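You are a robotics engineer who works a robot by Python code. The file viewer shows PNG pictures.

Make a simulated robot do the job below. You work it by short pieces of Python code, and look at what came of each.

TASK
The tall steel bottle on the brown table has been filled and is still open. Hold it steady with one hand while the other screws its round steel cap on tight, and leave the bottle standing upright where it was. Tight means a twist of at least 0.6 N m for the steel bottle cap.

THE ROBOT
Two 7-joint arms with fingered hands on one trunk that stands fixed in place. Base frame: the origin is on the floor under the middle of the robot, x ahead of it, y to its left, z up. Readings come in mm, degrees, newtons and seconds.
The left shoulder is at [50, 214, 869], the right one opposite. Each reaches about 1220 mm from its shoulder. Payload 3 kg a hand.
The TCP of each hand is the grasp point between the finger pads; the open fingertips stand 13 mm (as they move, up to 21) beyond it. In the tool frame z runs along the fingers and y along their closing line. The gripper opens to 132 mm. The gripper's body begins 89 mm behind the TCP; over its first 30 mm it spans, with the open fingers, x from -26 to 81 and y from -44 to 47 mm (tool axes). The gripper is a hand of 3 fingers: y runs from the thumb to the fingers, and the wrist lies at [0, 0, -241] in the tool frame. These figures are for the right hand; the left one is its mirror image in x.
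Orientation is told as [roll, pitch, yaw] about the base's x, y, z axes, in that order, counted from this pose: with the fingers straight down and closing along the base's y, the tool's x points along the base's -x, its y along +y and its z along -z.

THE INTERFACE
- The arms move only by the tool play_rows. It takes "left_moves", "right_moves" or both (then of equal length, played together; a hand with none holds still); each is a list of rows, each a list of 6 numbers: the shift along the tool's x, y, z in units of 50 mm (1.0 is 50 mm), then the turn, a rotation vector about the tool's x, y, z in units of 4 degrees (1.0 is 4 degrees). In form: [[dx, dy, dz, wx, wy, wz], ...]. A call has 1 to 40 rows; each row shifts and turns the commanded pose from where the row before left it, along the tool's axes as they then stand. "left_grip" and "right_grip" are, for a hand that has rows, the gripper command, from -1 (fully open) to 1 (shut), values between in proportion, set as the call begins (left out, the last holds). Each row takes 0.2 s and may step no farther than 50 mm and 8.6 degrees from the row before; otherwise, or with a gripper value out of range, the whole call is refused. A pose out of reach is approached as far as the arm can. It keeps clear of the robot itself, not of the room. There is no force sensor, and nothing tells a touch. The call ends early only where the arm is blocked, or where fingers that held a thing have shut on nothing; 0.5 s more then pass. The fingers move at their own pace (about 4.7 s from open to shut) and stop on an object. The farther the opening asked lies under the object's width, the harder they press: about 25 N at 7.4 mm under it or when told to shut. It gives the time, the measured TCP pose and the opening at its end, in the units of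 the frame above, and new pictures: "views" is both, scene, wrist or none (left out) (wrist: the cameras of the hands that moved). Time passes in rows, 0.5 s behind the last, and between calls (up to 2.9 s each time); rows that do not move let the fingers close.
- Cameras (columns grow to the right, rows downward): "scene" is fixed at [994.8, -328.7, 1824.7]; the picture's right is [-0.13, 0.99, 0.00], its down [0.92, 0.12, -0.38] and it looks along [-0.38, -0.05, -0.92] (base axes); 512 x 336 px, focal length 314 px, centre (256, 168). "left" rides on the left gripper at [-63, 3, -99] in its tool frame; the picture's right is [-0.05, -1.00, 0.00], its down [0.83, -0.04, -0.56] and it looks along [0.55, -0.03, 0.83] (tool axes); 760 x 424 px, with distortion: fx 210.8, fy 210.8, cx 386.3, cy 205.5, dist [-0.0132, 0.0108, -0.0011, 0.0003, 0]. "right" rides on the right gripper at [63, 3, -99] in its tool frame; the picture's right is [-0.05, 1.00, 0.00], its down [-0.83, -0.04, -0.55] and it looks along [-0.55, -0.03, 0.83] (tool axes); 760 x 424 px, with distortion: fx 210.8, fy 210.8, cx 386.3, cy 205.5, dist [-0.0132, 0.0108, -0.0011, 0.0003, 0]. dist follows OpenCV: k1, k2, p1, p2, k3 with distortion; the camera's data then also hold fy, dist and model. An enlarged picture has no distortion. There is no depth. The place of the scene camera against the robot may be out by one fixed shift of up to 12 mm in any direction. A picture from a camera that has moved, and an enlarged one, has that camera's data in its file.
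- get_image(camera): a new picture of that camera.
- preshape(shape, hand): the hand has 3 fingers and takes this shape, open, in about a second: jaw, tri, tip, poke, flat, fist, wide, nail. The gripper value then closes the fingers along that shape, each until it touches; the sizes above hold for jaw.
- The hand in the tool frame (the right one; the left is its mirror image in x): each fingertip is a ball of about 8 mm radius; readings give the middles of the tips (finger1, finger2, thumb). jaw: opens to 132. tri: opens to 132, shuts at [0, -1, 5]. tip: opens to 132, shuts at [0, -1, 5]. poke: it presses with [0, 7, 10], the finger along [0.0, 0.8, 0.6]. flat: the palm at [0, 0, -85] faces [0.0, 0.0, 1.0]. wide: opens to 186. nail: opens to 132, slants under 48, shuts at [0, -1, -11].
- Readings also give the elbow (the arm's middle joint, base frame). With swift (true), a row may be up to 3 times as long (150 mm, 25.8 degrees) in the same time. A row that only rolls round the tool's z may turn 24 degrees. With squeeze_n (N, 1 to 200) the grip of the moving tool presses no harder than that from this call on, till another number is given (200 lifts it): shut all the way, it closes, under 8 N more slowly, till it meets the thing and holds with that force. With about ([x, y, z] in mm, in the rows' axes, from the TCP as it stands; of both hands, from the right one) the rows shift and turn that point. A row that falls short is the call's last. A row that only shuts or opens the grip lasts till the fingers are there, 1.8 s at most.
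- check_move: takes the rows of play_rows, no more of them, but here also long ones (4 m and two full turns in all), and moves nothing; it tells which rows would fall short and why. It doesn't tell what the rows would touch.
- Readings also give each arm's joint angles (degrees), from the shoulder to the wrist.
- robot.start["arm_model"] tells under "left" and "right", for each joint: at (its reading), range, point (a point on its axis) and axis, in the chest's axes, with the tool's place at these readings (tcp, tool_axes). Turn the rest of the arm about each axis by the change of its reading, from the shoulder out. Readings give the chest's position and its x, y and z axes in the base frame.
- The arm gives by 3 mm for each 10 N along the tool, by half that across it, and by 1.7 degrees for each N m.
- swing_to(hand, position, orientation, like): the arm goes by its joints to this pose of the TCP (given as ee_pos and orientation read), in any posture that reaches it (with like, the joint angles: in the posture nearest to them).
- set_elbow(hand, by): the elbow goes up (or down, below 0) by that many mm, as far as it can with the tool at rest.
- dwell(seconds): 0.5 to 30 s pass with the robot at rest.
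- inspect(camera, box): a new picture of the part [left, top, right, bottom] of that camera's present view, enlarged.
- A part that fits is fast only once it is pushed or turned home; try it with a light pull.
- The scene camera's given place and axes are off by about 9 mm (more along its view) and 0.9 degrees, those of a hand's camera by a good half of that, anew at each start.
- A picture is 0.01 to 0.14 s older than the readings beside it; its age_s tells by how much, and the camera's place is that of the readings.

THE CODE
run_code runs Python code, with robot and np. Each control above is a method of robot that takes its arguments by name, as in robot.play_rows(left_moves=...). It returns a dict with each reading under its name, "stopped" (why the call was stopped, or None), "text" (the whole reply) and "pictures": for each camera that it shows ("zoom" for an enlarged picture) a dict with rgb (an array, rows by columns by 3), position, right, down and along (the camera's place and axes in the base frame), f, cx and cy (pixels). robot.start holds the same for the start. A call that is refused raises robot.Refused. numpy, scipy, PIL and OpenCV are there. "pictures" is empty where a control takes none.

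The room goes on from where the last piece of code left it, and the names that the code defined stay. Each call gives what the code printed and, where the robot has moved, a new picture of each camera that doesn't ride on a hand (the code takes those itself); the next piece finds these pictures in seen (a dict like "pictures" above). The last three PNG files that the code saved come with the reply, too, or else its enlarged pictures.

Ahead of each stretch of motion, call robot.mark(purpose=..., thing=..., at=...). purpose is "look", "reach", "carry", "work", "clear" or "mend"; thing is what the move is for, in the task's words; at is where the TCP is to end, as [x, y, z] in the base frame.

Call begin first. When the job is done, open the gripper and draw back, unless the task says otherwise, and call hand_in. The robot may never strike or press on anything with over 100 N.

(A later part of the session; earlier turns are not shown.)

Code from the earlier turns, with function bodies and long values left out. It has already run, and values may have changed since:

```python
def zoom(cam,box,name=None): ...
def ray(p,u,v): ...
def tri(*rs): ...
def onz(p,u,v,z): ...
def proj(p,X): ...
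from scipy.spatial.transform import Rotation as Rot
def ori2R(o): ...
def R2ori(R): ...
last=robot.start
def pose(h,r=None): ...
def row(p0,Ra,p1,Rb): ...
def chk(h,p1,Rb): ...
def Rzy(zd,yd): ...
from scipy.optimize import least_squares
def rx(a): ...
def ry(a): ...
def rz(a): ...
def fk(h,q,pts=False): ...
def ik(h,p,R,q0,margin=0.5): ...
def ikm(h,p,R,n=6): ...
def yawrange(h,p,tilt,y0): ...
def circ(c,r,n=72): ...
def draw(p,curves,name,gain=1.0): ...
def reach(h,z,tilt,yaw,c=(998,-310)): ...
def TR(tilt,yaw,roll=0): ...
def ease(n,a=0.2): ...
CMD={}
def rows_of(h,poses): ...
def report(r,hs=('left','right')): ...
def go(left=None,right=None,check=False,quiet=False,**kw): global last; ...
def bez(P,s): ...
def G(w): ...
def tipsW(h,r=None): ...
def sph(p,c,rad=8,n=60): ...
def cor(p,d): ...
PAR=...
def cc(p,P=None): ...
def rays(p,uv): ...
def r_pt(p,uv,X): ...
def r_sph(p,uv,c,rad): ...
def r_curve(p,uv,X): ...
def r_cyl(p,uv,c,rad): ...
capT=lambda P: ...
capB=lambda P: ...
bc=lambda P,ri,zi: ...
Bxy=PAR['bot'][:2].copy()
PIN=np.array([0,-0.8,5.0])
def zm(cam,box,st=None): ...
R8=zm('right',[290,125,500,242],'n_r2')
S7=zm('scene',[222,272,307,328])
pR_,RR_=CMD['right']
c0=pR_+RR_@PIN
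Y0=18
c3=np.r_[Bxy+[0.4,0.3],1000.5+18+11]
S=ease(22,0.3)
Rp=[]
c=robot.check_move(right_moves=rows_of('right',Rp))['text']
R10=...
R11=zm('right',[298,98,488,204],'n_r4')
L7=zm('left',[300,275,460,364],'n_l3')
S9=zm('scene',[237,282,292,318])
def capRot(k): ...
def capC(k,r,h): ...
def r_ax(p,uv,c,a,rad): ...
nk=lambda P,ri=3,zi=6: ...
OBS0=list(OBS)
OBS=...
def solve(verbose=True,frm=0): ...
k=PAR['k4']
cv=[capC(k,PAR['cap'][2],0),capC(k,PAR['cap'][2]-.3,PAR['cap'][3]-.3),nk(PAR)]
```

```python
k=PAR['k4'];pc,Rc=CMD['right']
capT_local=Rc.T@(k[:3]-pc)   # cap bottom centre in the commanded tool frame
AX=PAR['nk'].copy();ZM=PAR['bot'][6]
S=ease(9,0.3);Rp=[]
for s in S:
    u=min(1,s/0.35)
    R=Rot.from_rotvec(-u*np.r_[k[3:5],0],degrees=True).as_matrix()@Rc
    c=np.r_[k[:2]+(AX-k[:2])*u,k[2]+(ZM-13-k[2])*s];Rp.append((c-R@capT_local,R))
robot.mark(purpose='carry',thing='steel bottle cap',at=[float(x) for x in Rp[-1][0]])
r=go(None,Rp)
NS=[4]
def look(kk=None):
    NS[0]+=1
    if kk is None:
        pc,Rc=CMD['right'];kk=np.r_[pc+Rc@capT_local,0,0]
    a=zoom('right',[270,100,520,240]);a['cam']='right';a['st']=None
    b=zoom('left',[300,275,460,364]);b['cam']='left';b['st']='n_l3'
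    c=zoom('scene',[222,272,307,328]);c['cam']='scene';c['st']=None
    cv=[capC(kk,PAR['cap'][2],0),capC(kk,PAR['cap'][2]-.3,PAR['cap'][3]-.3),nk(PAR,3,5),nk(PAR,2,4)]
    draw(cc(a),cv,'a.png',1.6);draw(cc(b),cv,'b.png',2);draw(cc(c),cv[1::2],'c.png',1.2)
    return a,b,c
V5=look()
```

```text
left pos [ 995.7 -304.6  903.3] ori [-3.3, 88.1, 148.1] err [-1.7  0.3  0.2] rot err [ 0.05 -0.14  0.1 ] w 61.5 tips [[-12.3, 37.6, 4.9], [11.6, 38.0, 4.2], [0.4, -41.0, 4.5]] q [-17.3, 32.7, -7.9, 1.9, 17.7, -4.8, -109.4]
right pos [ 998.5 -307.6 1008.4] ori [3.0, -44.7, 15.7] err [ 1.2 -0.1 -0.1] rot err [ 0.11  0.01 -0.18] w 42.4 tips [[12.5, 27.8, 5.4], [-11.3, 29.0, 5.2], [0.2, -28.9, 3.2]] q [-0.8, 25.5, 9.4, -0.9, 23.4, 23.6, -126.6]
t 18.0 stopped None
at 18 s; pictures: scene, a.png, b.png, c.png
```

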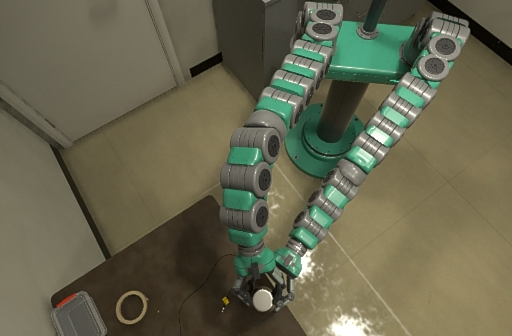

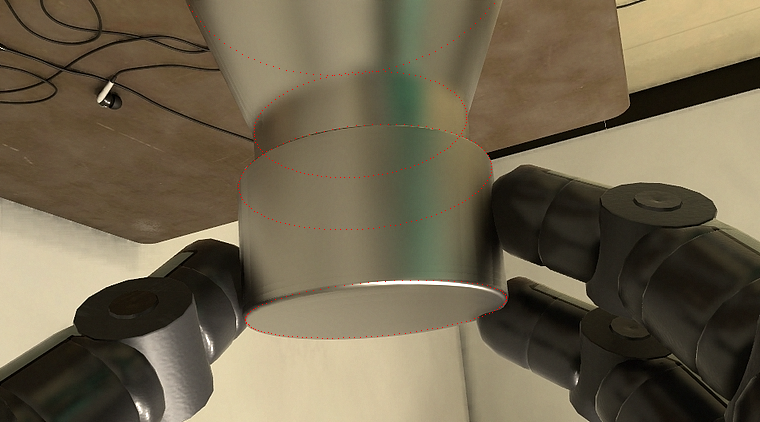

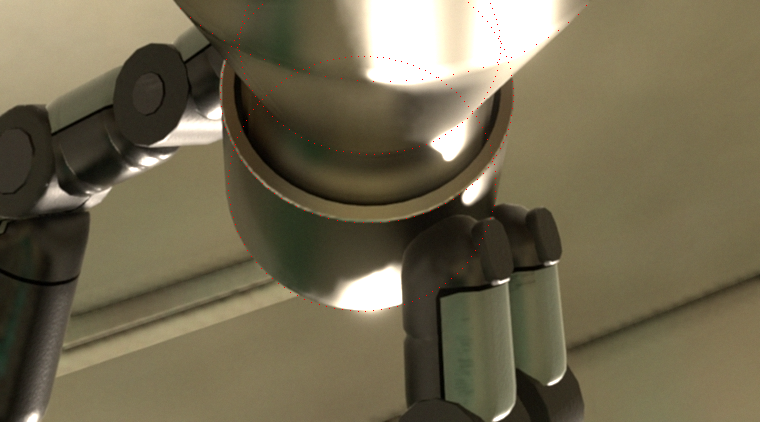

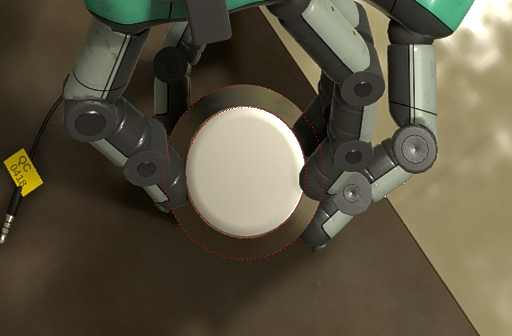

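```python
pc,Rc=CMD['right']
Rp=[(pc+[0,0,-7*s],Rc) for s in ease(4,0.3)]
robot.mark(purpose='carry',thing='steel bottle cap',at=[float(x) for x in Rp[-1][0]])
r=go(None,Rp)
V6=look()
```

```text
left pos [ 995.6 -304.7  903.3] ori [-4.2, 88.1, 147.1] err [-1.8  0.2  0.2] rot err [ 0.07 -0.16 -0.  ] w 61.5 tips [[-12.3, 37.6, 4.9], [11.6, 38.0, 4.2], [0.4, -41.0, 4.5]] q [-17.3, 32.7, -7.9, 1.9, 17.7, -4.8, -109.4]
right pos [ 998.3 -306.5 1002.4] ori [2.9, -44.9, 15.9] err [1.  1.  0.9] rot err [ 0.1  -0.2  -0.05] w 42.3 tips [[12.2, 28.2, 4.3], [-12.7, 28.9, 5.9], [0.2, -28.9, 3.2]] q [-1.2, 25.2, 9.7, -0.2, 23.4, 23.0, -127.6]
t 19.1 stopped None
at 19 s; pictures: scene, a.png, b.png, c.png
```

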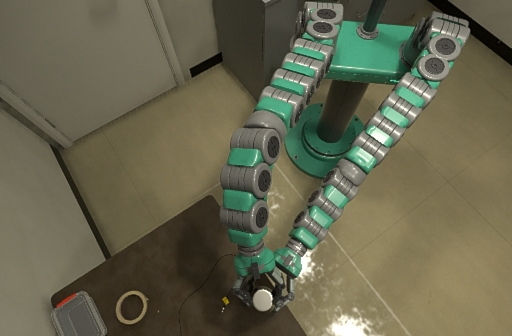

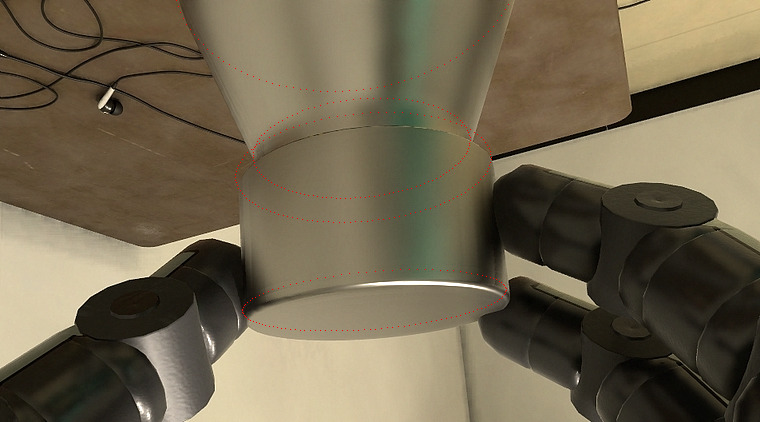

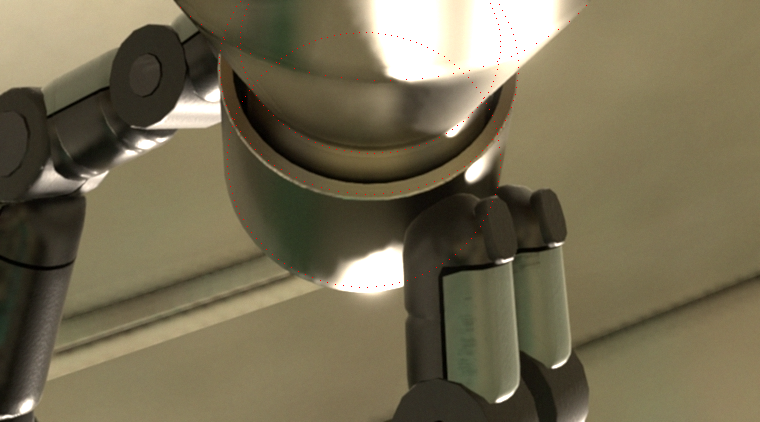

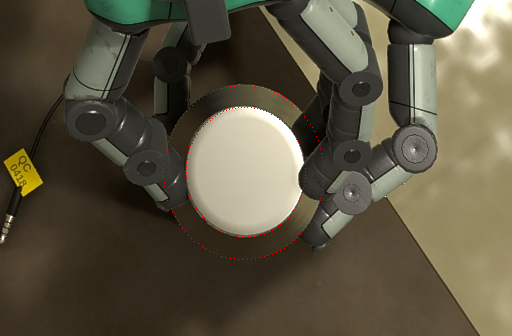

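```python
def turn(deg,dz,n,a=0.25):
    pc,Rc=CMD['right'];ax=np.r_[AX,0];out=[]
    for s in ease(n,a):
        Q=rz(np.radians(deg*s));out.append((ax+Q@(pc-ax)+[0,0,dz*s],Q@Rc))
    return out
def ok(Rp):
    return robot.check_move(right_moves=rows_of('right',Rp))['text']
from scipy.ndimage import map_coordinates,gaussian_filter
def rimv(b):
    g=gaussian_filter(b['rgb'].astype(float).mean(2),1);pr=g[140:260,345:385].mean(1);d=np.gradient(pr)
    i=35+np.argmin(d[35:90]);top=np.gradient(g[:,300:315].mean(1))
    return round(140+i+0.5*(d[i-1]-d[i+1])/(d[i-1]-2*d[i]+d[i+1]),2)
print(rimv(V5[1]),rimv(V6[1]))
for deg in (-54,-52,-50,-46):
    Rp=turn(deg,-0.6,11);c=ok(Rp);print(deg,c[:100])
    if c.startswith('every'): break
deg+=2;Rp=turn(deg,-0.6,11)
if ok(Rp).startswith('every'):
    robot.mark(purpose='work',thing='steel bottle cap',at=[float(x) for x in Rp[-1][0]])
    r=go(None,Rp);TOT=-deg
    V7=look();print(TOT,rimv(V7[1]))
```

```text
221.56 199.58
-54 every row is in reach
right fingertips at the last pose, as now bent (base frame): [[1011.0, -277.0,
left pos [ 995.3 -304.4  903.3] ori [-3.7, 88.2, 147.6] err [-2.1  0.5  0.2] rot err [ 0.   -0.23 -0.  ] w 61.5 tips [[-12.3, 37.6, 4.9], [11.6, 38.0, 4.2], [0.4, -41.0, 4.5]] q [-17.0, 32.7, -8.0, 2.0, 17.6, -4.8, -109.3]
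right pos [ 997.  -304.2 1000.9] ori [2.6, -44.8, -35.6] err [-0.1  0.1 -0. ] rot err [-0.21  0.    0.23] w 42.4 tips [[11.9, 27.9, 5.2], [-12.7, 28.9, 5.9], [0.2, -28.9, 3.2]] q [-17.1, 26.8, 9.7, -2.7, -24.5, 23.3, -58.6]
t 21.6 stopped None
52 199.34
at 22 s; pictures: scene, a.png, b.png, c.png
```

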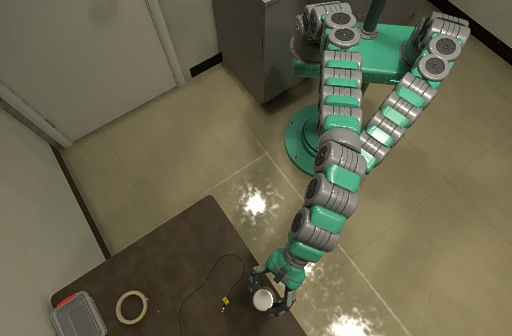

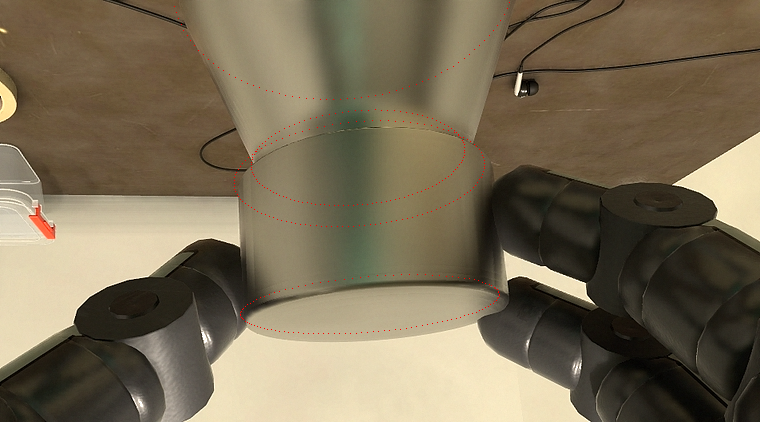

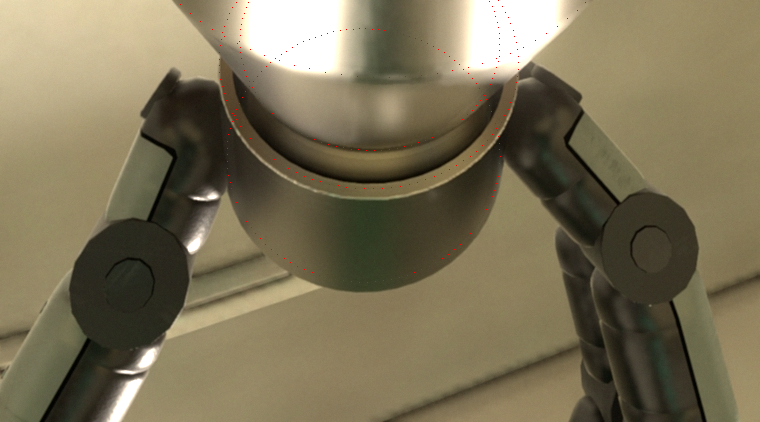

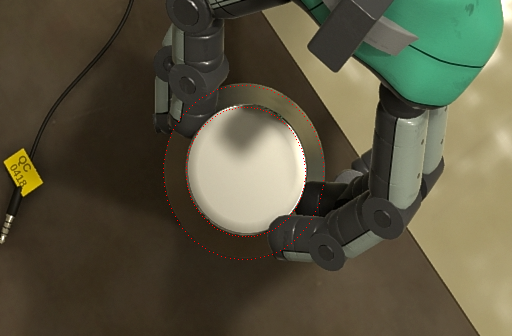

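```python
from scipy.spatial.transform import Slerp
PIN2=np.array([0,-0.4,4.8])
def back(tilt,yaw,zc,n=10):
    pc,Rc=CMD['right'];c0=pc+Rc@PIN2;c1=np.r_[AX,zc]
    y0=np.degrees(np.arctan2(Rc[1,2],Rc[0,2]));Ra=rz(np.radians(-y0))@Rc;Rb=TR(tilt,0)
    sl=Slerp([0,1],Rot.from_matrix([Ra,Rb]));out=[]
    for s in ease(n,0.25):
        R=rz(np.radians(y0+(yaw-y0)*s))@sl(min(s,1)).as_matrix();out.append((c0+(c1-c0)*s-R@PIN2,R))
    return out
ZC=ZM-19.3+13
Rp=back(56,34,ZC,12)
sv=CMD['right'];CMD['right']=Rp[-1];nx=turn(-80,-1,14);CMD['right']=sv
c=ok(Rp+nx);print(c);go(None,Rp,check=True)
if c.startswith('every'):
    robot.mark(purpose='work',thing='steel bottle cap',at=[float(x) for x in Rp[-1][0]])
    r=go(None,[CMD['right']],right_grip=G(64))
    if r['right_grip_width']>58:
        r=go(None,Rp)
    V8=look(np.r_[AX,ZC-13,0,0]);print(rimv(V8[1]))
```

```text
every row is in reach
right fingertips at the last pose, as now bent (base frame): [[1016.0, -281.0, 983.0], [1027.0, -290.0, 1003.0], [979.0, -325.0, 994.0]]
right_moves 12 max step 0.7 7.6
every row is in reach
right fingertips at the last pose, as now bent (base frame): [[979.0, -286.0, 984.0], [990.0, -277.0, 1003.0], [1015.0, -330.0, 995.0]]
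left pos [ 995.5 -304.5  903.3] ori [-3.3, 88.1, 148.0] err [-1.9  0.4  0.2] rot err [ 0.05 -0.14 -0.  ] w 61.5 tips [[-12.3, 37.6, 4.9], [11.6, 38.0, 4.2], [0.4, -41.0, 4.5]] q [-17.1, 32.7, -8.0, 1.9, 17.7, -4.8, -109.3]
right pos [ 996.9 -303.9  999.6] ori [2.5, -44.7, -35.7] err [-0.2  0.4 -1.3] rot err [-0.21  0.12  0.06] w 63.8 tips [[11.9, 39.8, 5.0], [-11.4, 40.0, 4.9], [0.4, -40.6, 4.0]] q [-17.2, 27.0, 9.7, -2.9, -24.5, 23.5, -58.4]
t 22.9 stopped None
left pos [ 995.6 -304.4  903.2] ori [-3.2, 88.1, 148.3] err [-1.8  0.5  0.1] rot err [ 0.04 -0.14  0.2 ] w 61.5 tips [[-12.3, 37.6, 4.9], [11.6, 38.0, 4.2], [0.4, -41.0, 4.5]] q [-17.3, 32.7, -7.9, 1.9, 17.7, -4.8, -109.3]
right pos [ 996.9 -305.6  996. ] ori [0.1, -55.6, 34.0] err [-0.1  2.  -0.2] rot err [-0.18  0.36  0.08] w 64.3 tips [[11.9, 39.8, 5.0], [-11.4, 40.0, 4.9], [0.4, -40.6, 4.0]] q [-1.2, 28.0, 13.7, -2.4, 45.2, 25.3, -150.3]
t 25.8 stopped None
176.29
at 26 s; pictures: scene, a.png, b.png, c.png
```

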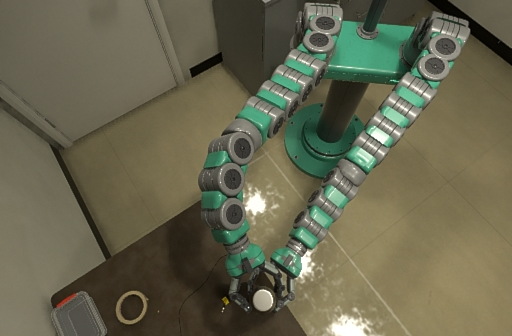

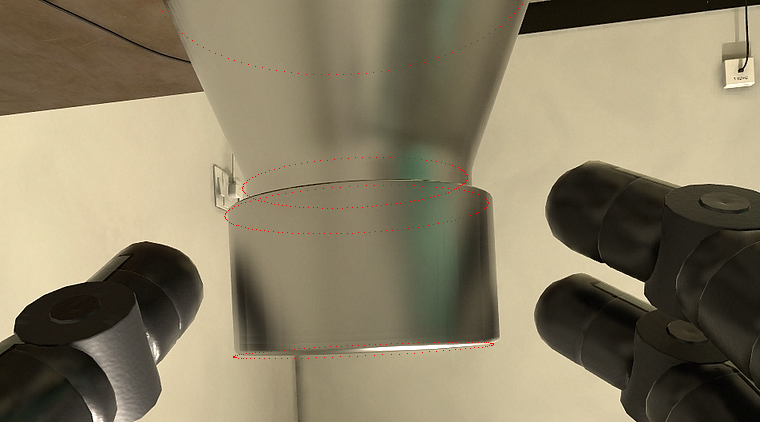

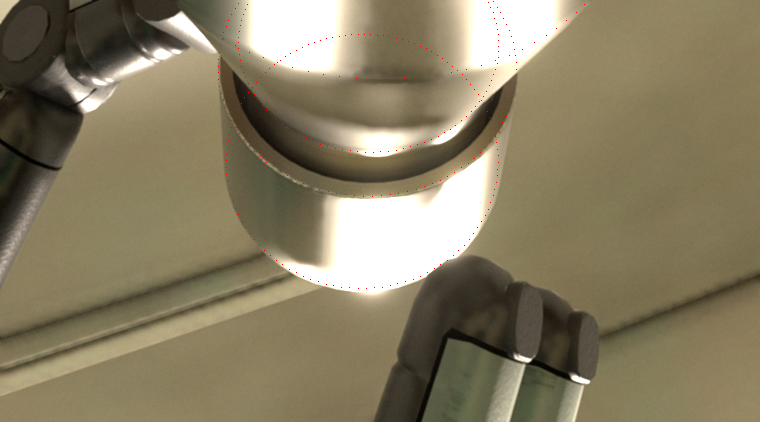

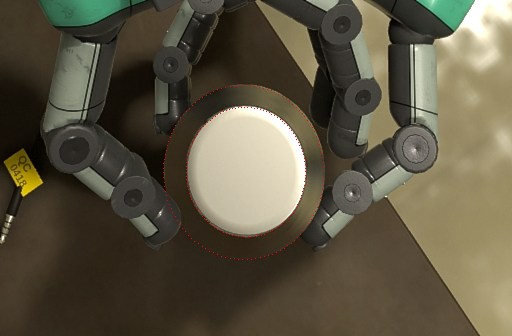

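```python
def stroke(deg,dz,n=14,off=-1.0,press=0.6,nclose=5):
    pc,Rc=CMD['right'];o=Rc[:,1]*off
    out=[(pc+o*min(1,(i+1)/2)+np.array([0,0,-0.02*(i+1)]),Rc) for i in range(nclose)]
    S=ease(n,0.25)
    for s,(p,R) in zip(S,turn(deg,dz,n)): out.append((p+o*max(0,1-s*2)+[0,0,-0.1-press*min(1,s*5)],R))
    return out
Rp=stroke(-80,-0.9)
c=ok(Rp);print(c[:80])
if c.startswith('every'):
    robot.mark(purpose='work',thing='steel bottle cap',at=[float(x) for x in Rp[-1][0]])
    r=go(None,Rp,right_grip=1);TOT+=80
    V9=look(np.r_[AX,ZC-13,0,0]);print(TOT,rimv(V9[1]))
```

```text
every row is in reach
right fingertips at the last pose, as now bent (base frame
left pos [ 995.2 -304.5  903.5] ori [-1.1, 88.1, 150.2] err [-2.2  0.4  0.4] rot err [-0.02 -0.11 -0.  ] w 61.2 tips [[-12.3, 37.6, 4.9], [11.6, 38.0, 4.2], [0.4, -41.0, 4.5]] q [-17.0, 32.7, -8.1, 2.0, 17.5, -4.8, -109.1]
right pos [ 996.2 -303.   995.4] ori [-0.4, -55.9, -45.5] err [-1.8 -0.4  0.8] rot err [-0.08  0.23  0.17] w 42.7 tips [[11.7, 29.1, 5.2], [-12.4, 29.2, 5.0], [-0.3, -29.9, 4.1]] q [11.0, 28.6, -13.1, -3.1, -46.4, 25.8, -30.3]
t 33.5 stopped None
132 176.18
at 33 s; pictures: scene, a.png, b.png, c.png
```

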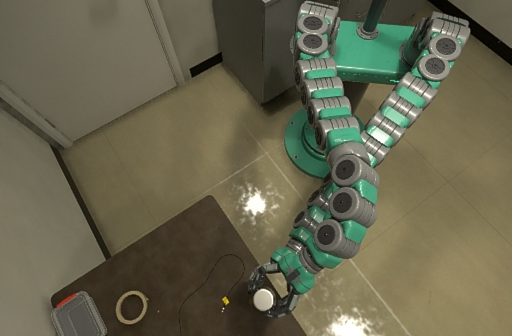

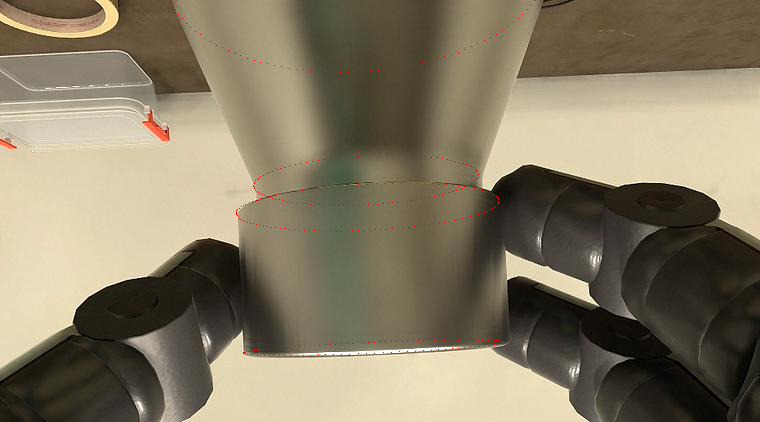

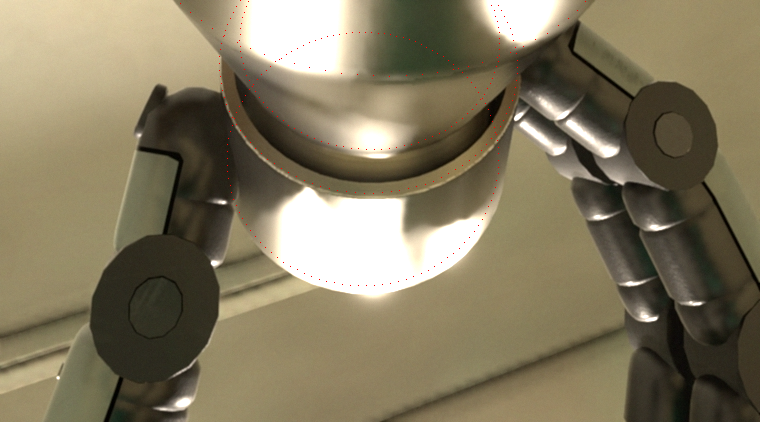

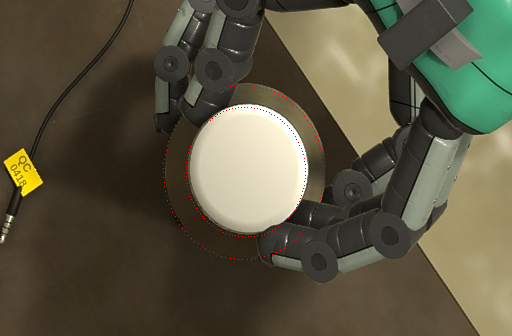

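```python
def edge(p,uv,n,w=7):
    g=p.setdefault('g',gaussian_filter(p['rgb'].astype(float),(0.8,0.8,0)))
    n=np.array(n,float);n/=np.linalg.norm(n);tt=np.array([-n[1],n[0]]);t=np.arange(-w,w+.01,.25)
    pr=np.zeros((len(t),3))
    for k in (-2,-1,0,1,2):
        X=np.array(uv)+np.outer(t,n)+k*tt
        pr+=np.stack([map_coordinates(g[...,c],[X[:,1],X[:,0]],order=3,mode='nearest',prefilter=False) for c in range(3)],1)/5
    d=np.linalg.norm(np.gradient(pr,axis=0),axis=1)*4;i=d.argmax()
    return np.array(uv)+t[i]*n,d[i]
def measure(a,name=None):
    p=cc(a);b=PAR['bot'];rc,hc=PAR['cap'][2:]
    o=p['position'];v=AX-o[:2];v/=np.linalg.norm(v);l=np.array([-v[1],v[0]])
    sl=(b[2]-b[3])/(b[5]-b[4]);zap=b[5]+b[3]/sl
    x=np.array([0,0,0,980.5])
    def sil(x,side,z):
        c=AX+l*x[0]+v*x[1];ap=np.r_[c,zap+x[2]];w=o-ap;D=np.linalg.norm(w[:2]);ph=np.arctan2(w[1],w[0])+side*np.arccos(-sl*w[2]/D)
        r=(zap-z)*sl;return np.stack([c[0]+r*np.cos(ph),c[1]+r*np.sin(ph),z+x[2]],1)
    def cs(x,side,h):
        c=AX+l*x[0]+v*x[1];w=o[:2]-c;ph=np.arctan2(w[1],w[0])+side*np.arccos(rc/np.linalg.norm(w))
        return np.stack([c[0]+rc*np.cos(ph)+0*h,c[1]+rc*np.sin(ph)+0*h,x[3]+x[2]+h],1)
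    def cb(x,t):
        c=AX+l*x[0]+v*x[1];ph=np.arctan2(-v[1],-v[0])+t
        return np.stack([c[0]+rc*np.cos(ph),c[1]+rc*np.sin(ph),x[3]+x[2]+0*t],1)
    fs=[lambda x,e:sil(x,1,np.linspace(948-e,968+e,9)),lambda x,e:sil(x,-1,np.linspace(948-e,968+e,9)),
        lambda x,e:cs(x,1,np.linspace(2-e,24+e,12)),lambda x,e:cs(x,-1,np.linspace(2-e,24+e,12)),lambda x,e:cb(x,np.linspace(-1.25-e/20,1.25+e/20,25+e*10))]
    for w in (11,5,3):
        E=[]
        for f in fs:
            c=proj(p,f(x,0));T=np.gradient(c,axis=0)
            ee=[edge(a,u,[-t[1],t[0]],w) for u,t in zip(c,T)];E.append(np.array([e for e,s in ee if s>2]))
        s=least_squares(lambda x:np.concatenate([r_curve(p,e,f(x,5)) for e,f in zip(E,fs) if len(e)]),x,loss='soft_l1',f_scale=0.5);x=s.x
    if name: draw(p,[f(x,0) for f in fs],name,1.6)
    return 'cap bottom z %.2f; axis %s dz %.2f rms %.2f'%(x[3],(AX+l*x[0]+v*x[1]).round(1),x[2],np.median(np.abs(s.fun)))
for V in (V6,V7,V8,V9): print(measure(V[0],'a.png'))
```

```text
cap bottom z 981.67; axis [1001.2 -305. ] dz 0.01 rms 0.68
cap bottom z 981.16; axis [1000.  -304.1] dz -0.04 rms 0.61
cap bottom z 981.11; axis [ 999.7 -305.5] dz -1.35 rms 0.24
cap bottom z 980.19; axis [1000.1 -304.6] dz 0.41 rms 0.51
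at 33 s; pictures: a.png
```

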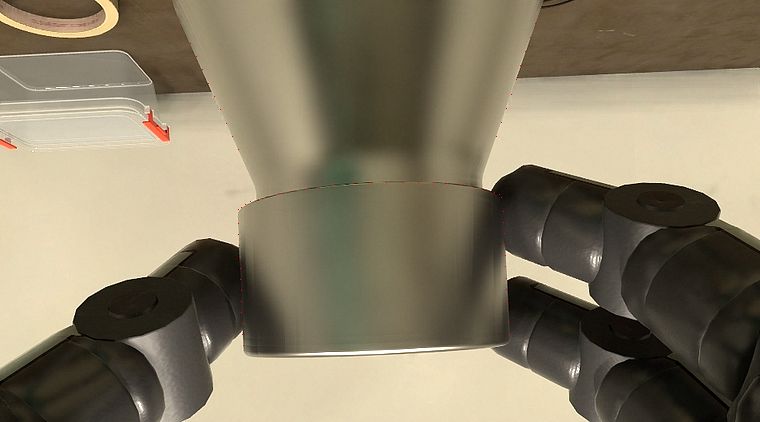

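```python
def cycle(deg=80,y0=34,n=14,dz=None):
    global TOT,ZC
    ZC=981.6-TOT/90+12.7
    Rp=back(56,y0,ZC,13)
    sv=CMD['right'];CMD['right']=Rp[-1];nx=stroke(-deg,-deg/90 if dz is None else dz,n=n,nclose=4);CMD['right']=sv
    c=ok(Rp+nx)
    if not c.startswith('every'): print(c);return
    robot.mark(purpose='work',thing='steel bottle cap',at=[float(x) for x in nx[-1][0]])
    r=go(None,[CMD['right']],right_grip=G(62),quiet=True)
    if r['right_grip_width']<58 or r['stopped']: report(r);return
    r=go(None,Rp,quiet=True);report(r,['right'])
    if r['stopped']: return
    a=zm('right',[270,100,520,240]);print('before',measure(a))
    r=go(None,nx,right_grip=1);TOT+=deg
    V=look(np.r_[AX,ZC-13.6,0,0]);print(TOT,measure(V[0]));return V
V10=cycle()
```

```text
right pos [ 997.3 -306.5  996. ] ori [-0.2, -55.9, 33.8] err [0.3 1.1 0.5] rot err [-0.15  0.02 -0.37] w 61.9 tips [[11.7, 38.9, 5.9], [-11.6, 39.3, 5.9], [0.5, -40.5, 4.5]] q [33.6, 31.2, -10.4, -7.2, 37.6, 24.8, -133.5]
t 38.1 stopped None
before cap bottom z 980.32; axis [ 999.7 -306.3] dz -0.60 rms 0.53
left pos [ 995.4 -304.5  903.4] ori [-7.4, 88.1, 144.0] err [-2.   0.4  0.3] rot err [ 0.16 -0.22  0.1 ] w 61.2 tips [[-12.3, 37.6, 4.9], [11.6, 38.0, 4.2], [0.4, -41.0, 4.5]] q [-17.1, 32.7, -8.0, 1.9, 17.3, -4.8, -109.2]
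right pos [ 997.9 -304.4  995.4] ori [0.0, -55.6, -46.1] err [-0.1 -1.8  1.5] rot err [ 0.29  0.28 -0.1 ] w 42.7 tips [[12.8, 28.7, 5.3], [-11.1, 29.5, 5.0], [0.3, -29.3, 2.8]] q [10.8, 28.7, -13.0, -3.3, -46.2, 25.9, -30.5]
t 43.2 stopped None
212 cap bottom z 979.27; axis [1000.5 -304.9] dz 0.51 rms 0.52
at 43 s; pictures: scene, a.png, b.png, c.png
```

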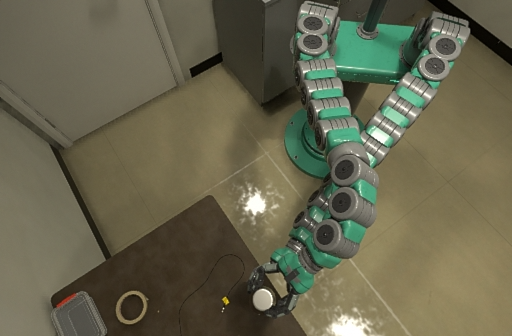

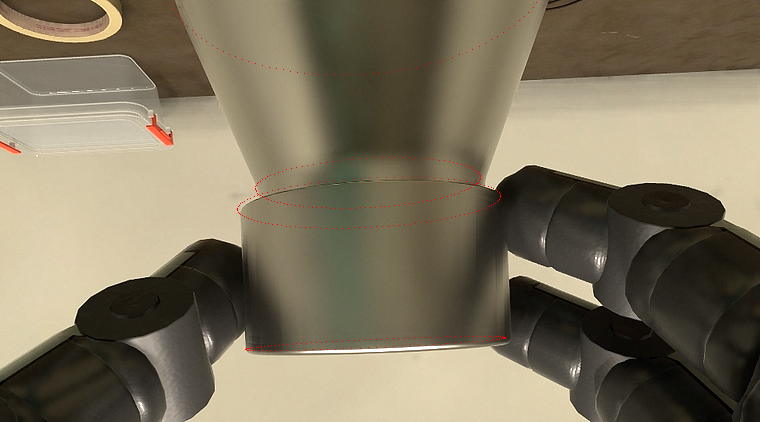

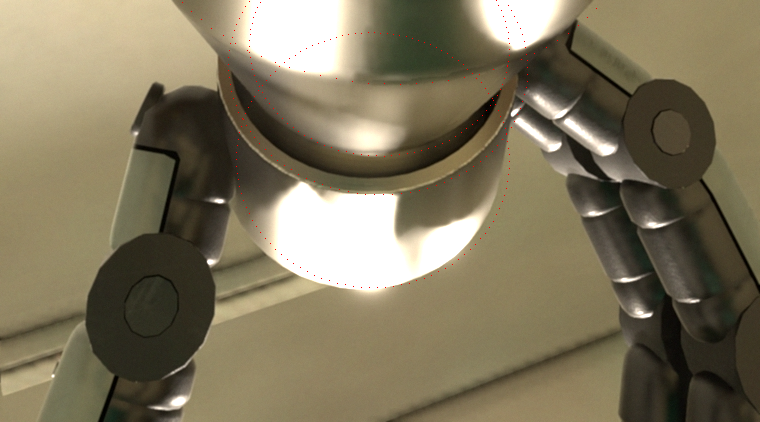

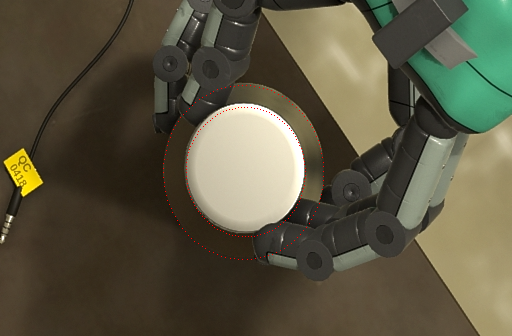

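```python
V11=cycle()
```

```text
right pos [ 996.5 -308.7  995.5] ori [0.1, -55.9, 33.7] err [-0.5 -1.1  0.9] rot err [-0.01  0.11 -0.22] w 61.7 tips [[11.8, 39.4, 6.2], [-11.1, 39.2, 4.5], [0.4, -40.2, 3.4]] q [33.4, 31.2, -10.1, -7.2, 38.1, 24.9, -133.8]
t 48.8 stopped None
before cap bottom z 979.32; axis [1000.3 -305.6] dz -0.40 rms 0.22
left pos [ 995.6 -304.4  903.2] ori [-2.2, 88.2, 149.1] err [-1.8  0.5  0.1] rot err [-0.04 -0.21 -0.  ] w 61.2 tips [[-12.3, 37.6, 4.9], [11.6, 38.0, 4.2], [0.4, -41.0, 4.5]] q [-17.3, 32.7, -7.9, 1.9, 17.4, -4.8, -109.0]
right pos [ 997.9 -303.3  993.8] ori [-0.1, -55.8, -45.8] err [-0.1 -0.7  0.8] rot err [0.1  0.18 0.12] w 42.8 tips [[12.4, 28.5, 5.2], [-11.6, 28.9, 4.4], [0.3, -29.6, 4.4]] q [11.2, 28.8, -13.3, -3.4, -46.5, 25.9, -30.5]
t 53.8 stopped None
292 cap bottom z 978.64; axis [1000.4 -305. ] dz -0.94 rms 0.39
at 54 s; pictures: scene, a.png, b.png, c.png
```

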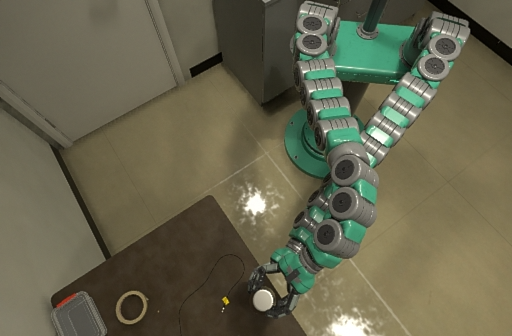

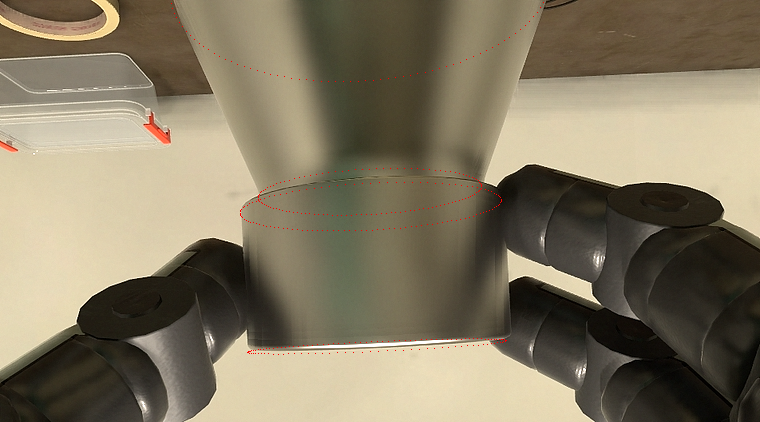

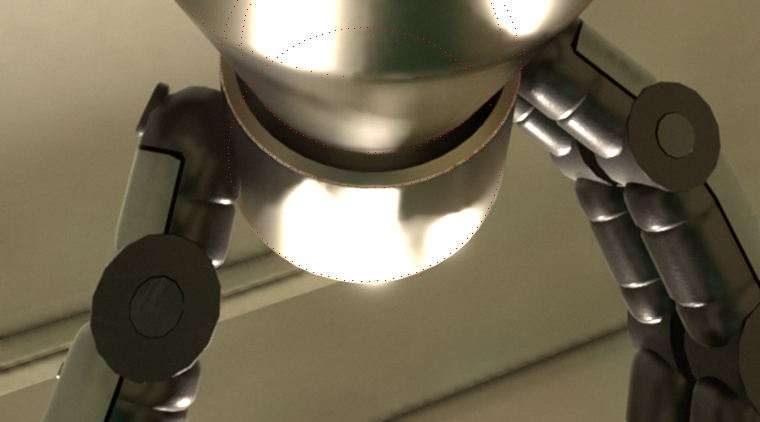

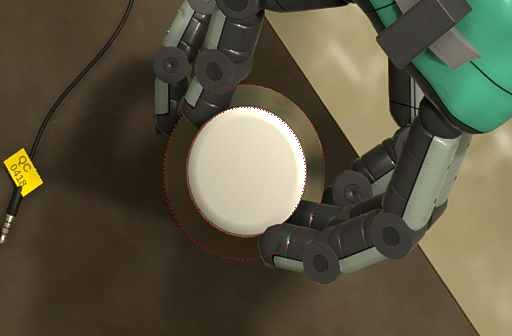

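```python
V12=cycle()
```

```text
right pos [ 997.  -309.   994.4] ori [-0.4, -55.9, 34.4] err [ 0.  -1.4  0.7] rot err [-0.24 -0.04  0.07] w 62.3 tips [[12.2, 38.5, 4.6], [-12.2, 39.0, 5.3], [0.4, -39.8, 3.7]] q [33.0, 31.2, -9.8, -7.2, 38.3, 24.9, -134.4]
t 59.6 stopped None
before cap bottom z 978.44; axis [ 998.6 -305.4] dz 0.19 rms 0.25
left pos [ 995.7 -306.2  904.5] ori [1.7, 88.1, 151.8] err [-1.7 -1.3  1.4] rot err [-0.1  -0.06 -1.2 ] w 61.5 tips [[-11.9, 36.5, 4.1], [12.3, 37.0, 4.3], [-0.1, -42.3, 3.9]] q [-14.4, 33.4, -9.5, 0.8, 15.7, -3.9, -108.5]
right pos [ 999.8 -303.5  993.5] ori [0.1, -56.1, -44.3] err [ 1.8 -0.9  1.3] rot err [-0.03 -0.11  1.78] w 42.2 tips [[12.8, 28.2, 3.7], [-12.0, 27.6, 3.4], [-0.1, -30.8, 3.8]] q [14.2, 28.4, -15.0, -2.8, -45.5, 25.3, -30.1]
t 64.7 stopped None
372 cap bottom z 978.23; axis [ 999.8 -303.1] dz 0.54 rms 0.32
at 65 s; pictures: scene, a.png, b.png, c.png
```

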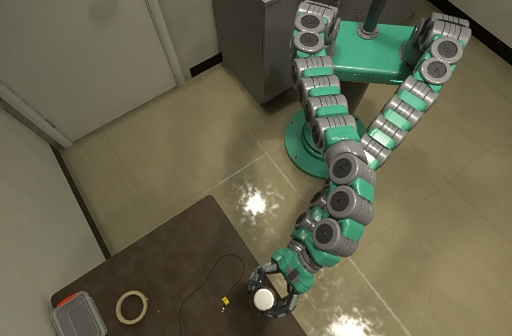

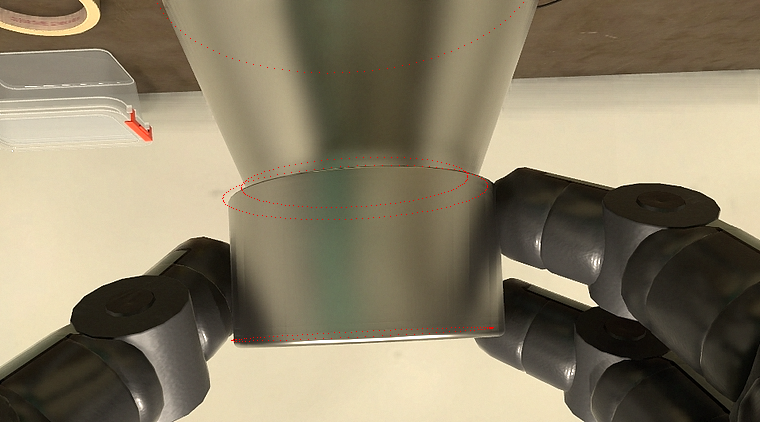

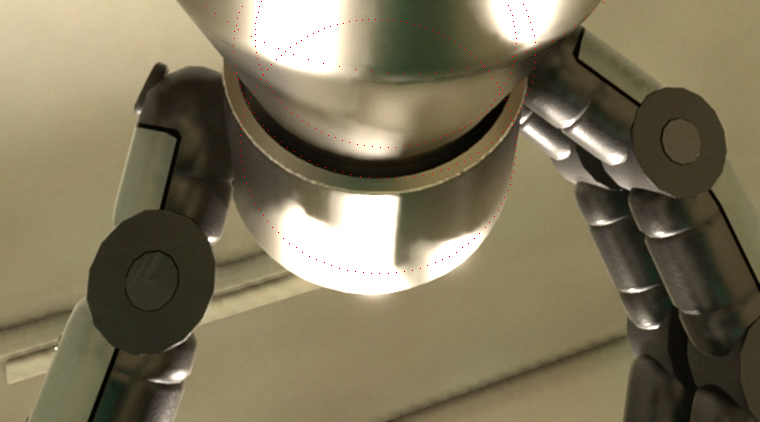

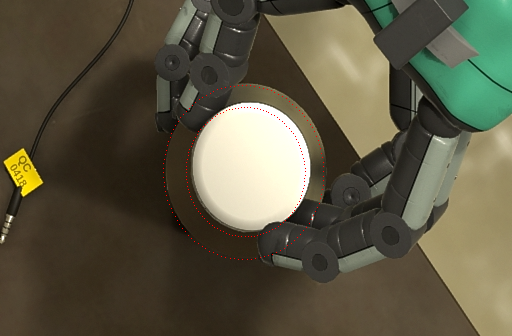

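```python
pc,Rc=CMD['right'];pl_,Rl_=CMD['left']
pe=np.array([880,-350,1110.])
N=17;S=ease(13,0.3)
Rp=[(bez([pc,pc-Rc[:,2]*70+[0,0,35],pe],s),TR(56-8*s,-46+32*s*s)) for s in S];Rp+=[Rp[-1]]*(N-len(Rp))
Lp=[(pl_,Rl_)]*7+[(pl_-Rl_[:,2]*130*s+[0,0,15*s],Rl_) for s in ease(10,0.35)]
c=robot.check_move(left_moves=rows_of('left',Lp),right_moves=rows_of('right',Rp))['text'];print(c)
if c.startswith('every'):
    robot.mark(purpose='clear',thing='steel bottle cap and steel bottle',at=[float(x) for x in pe])
    r=go(None,[CMD['right']],right_grip=G(66))
    V13=look(np.r_[AX,978.1,0,0]);print(measure(V13[0]))
    if r['right_grip_width']>60:
        r=go(Lp,Rp,left_grip=-1,right_grip=-1)
        a=zm('left',[250,0,520,260]);p=cc(a);draw(p,[bc(PAR,2,4),bc(PAR,3,5),circ(np.r_[PAR['bot'][:2],978],24.35),circ(np.r_[PAR['bot'][:2],1003.8],24.35),circ(np.r_[PAR['bot'][:2],820],34.9)],'a.png',1.4)
        b=zm('right',[200,0,700,280]);draw(b,[],'b.png',1.4)
        c_=zm('scene',[222,272,307,328]);draw(cc(c_),[bc(PAR,2,4),circ(np.r_[PAR['bot'][:2],1003.8],24.35)],'c.png',1.3)
```

```text
every row is in reach
left fingertips at the last pose, as now bent (base frame): [[868.0, -277.0, 911.0], [870.0, -277.0, 935.0], [907.0, -207.0, 923.0]]
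right fingertips at the last pose, as now bent (base frame): [[882.0, -323.0, 1100.0], [897.0, -327.0, 1118.0], [875.0, -382.0, 1109.0]]
left pos [ 997.2 -303.1  903.1] ori [-6.1, 88.0, 145.2] err [-0.2  1.8  0. ] rot err [ 0.18 -0.11 -0.  ] w 61.3 tips [[-12.1, 38.1, 5.4], [12.1, 38.4, 5.2], [0.1, -41.0, 3.6]] q [-17.3, 32.7, -7.8, 1.9, 17.3, -4.8, -109.0]
right pos [ 996.4 -303.4  991.7] ori [0.0, -56.1, -45.6] err [-1.6 -0.8 -0.5] rot err [-0.07 -0.07  0.4 ] w 66.6 tips [[11.8, 42.4, 5.4], [-12.1, 40.6, 5.6], [-0.8, -41.3, 3.9]] q [11.8, 28.7, -13.7, -3.2, -46.7, 25.8, -29.9]
t 66.0 stopped None
cap bottom z 978.56; axis [1000.8 -305. ] dz -0.64 rms 0.66
left pos [ 884.  -242.6  923.1] ori [-2.6, 88.0, 148.7] err [ 0.5 -0.1  0.5] rot err [ 0.08 -0.05 -0.  ] w 131.7 tips [[-11.5, 74.1, 4.6], [11.9, 75.5, 5.5], [0.0, -74.7, 3.3]] q [-1.8, 21.9, -23.8, 17.0, 23.3, -15.3, -87.7]
right pos [ 880.3 -351.5 1111.9] ori [-0.2, -48.1, -14.2] err [ 0.3 -1.5  1.9] rot err [-0.15 -0.06 -0.35] w 132.0 tips [[12.3, 74.3, 5.1], [-11.6, 73.6, 5.8], [0.4, -74.9, 5.0]] q [73.8, 14.6, -36.1, -1.4, 27.4, 20.7, -66.2]
t 70.4 stopped None
at 70 s; pictures: scene, a.png, b.png, c.png
```

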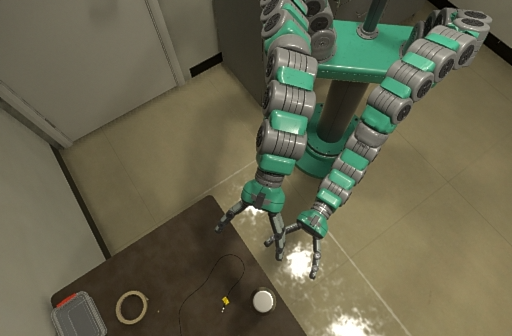

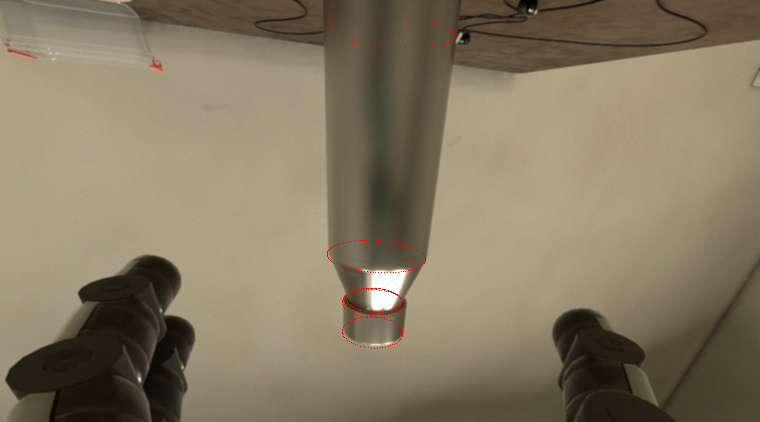

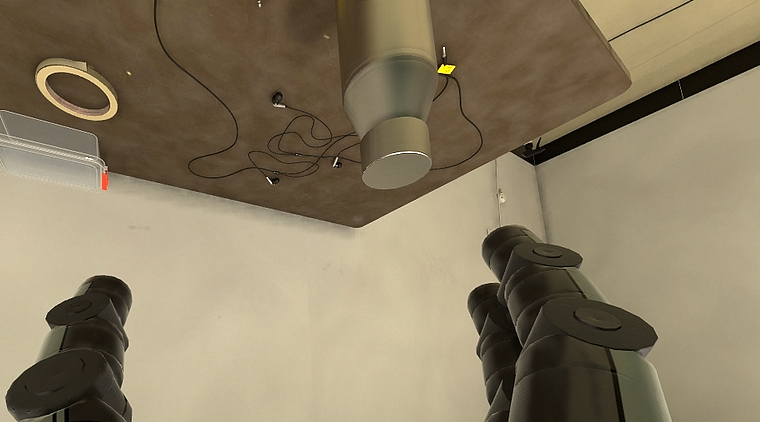

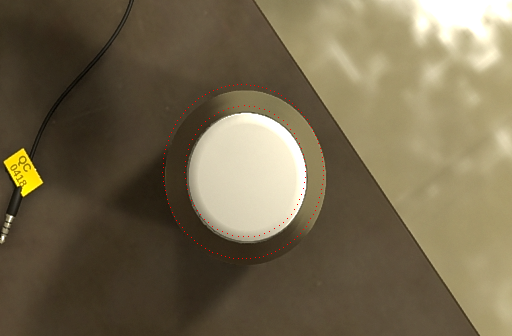

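```python
print(measure(V11[0]));print(measure(V12[0],'a.png'));print(measure(V13[0],'b.png'))
a=zm('left',[314,160,442,231]);draw(a,[],'c.png',1.3)
print(measure(a))
b=zm('right',[400,40,528,140]);print(measure(b))
```

```text
cap bottom z 978.64; axis [1000.4 -305. ] dz -0.94 rms 0.39
cap bottom z 978.23; axis [ 999.8 -303.1] dz 0.54 rms 0.32
cap bottom z 978.56; axis [1000.8 -305. ] dz -0.64 rms 0.66
cap bottom z 989.81; axis [1001.1 -305.4] dz -1.67 rms 0.32
cap bottom z 977.83; axis [1002.6 -305. ] dz 0.10 rms 0.22
at 70 s; pictures: a.png, b.png, c.png
```

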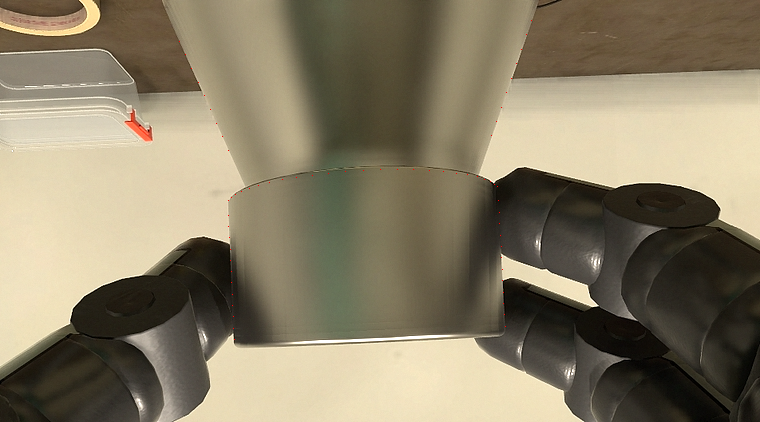

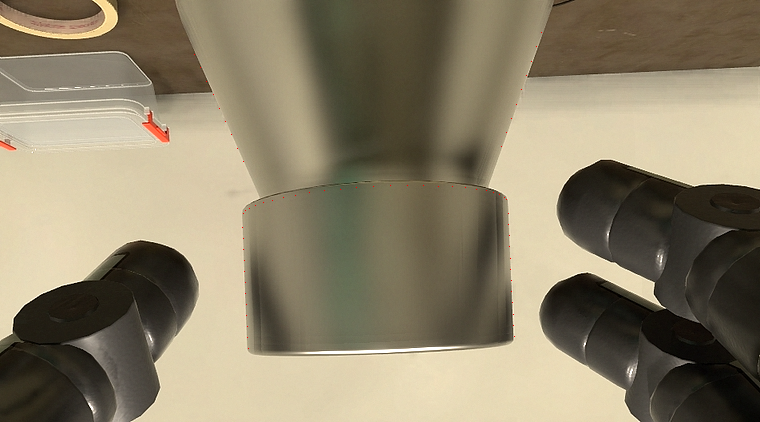

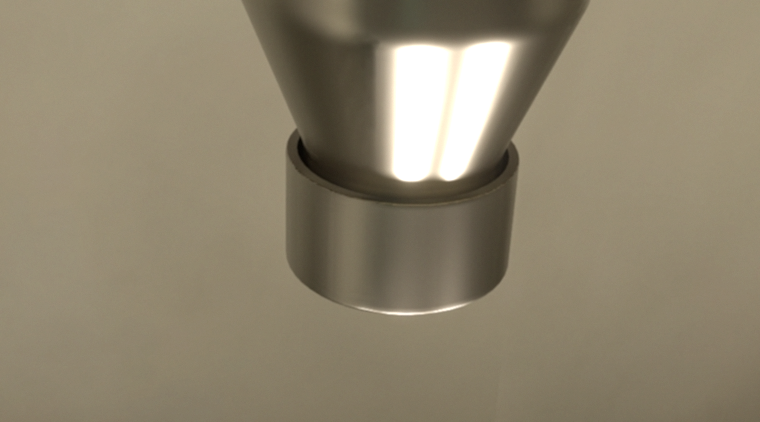

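Request:
hand_in()

```text
Handed in.
```

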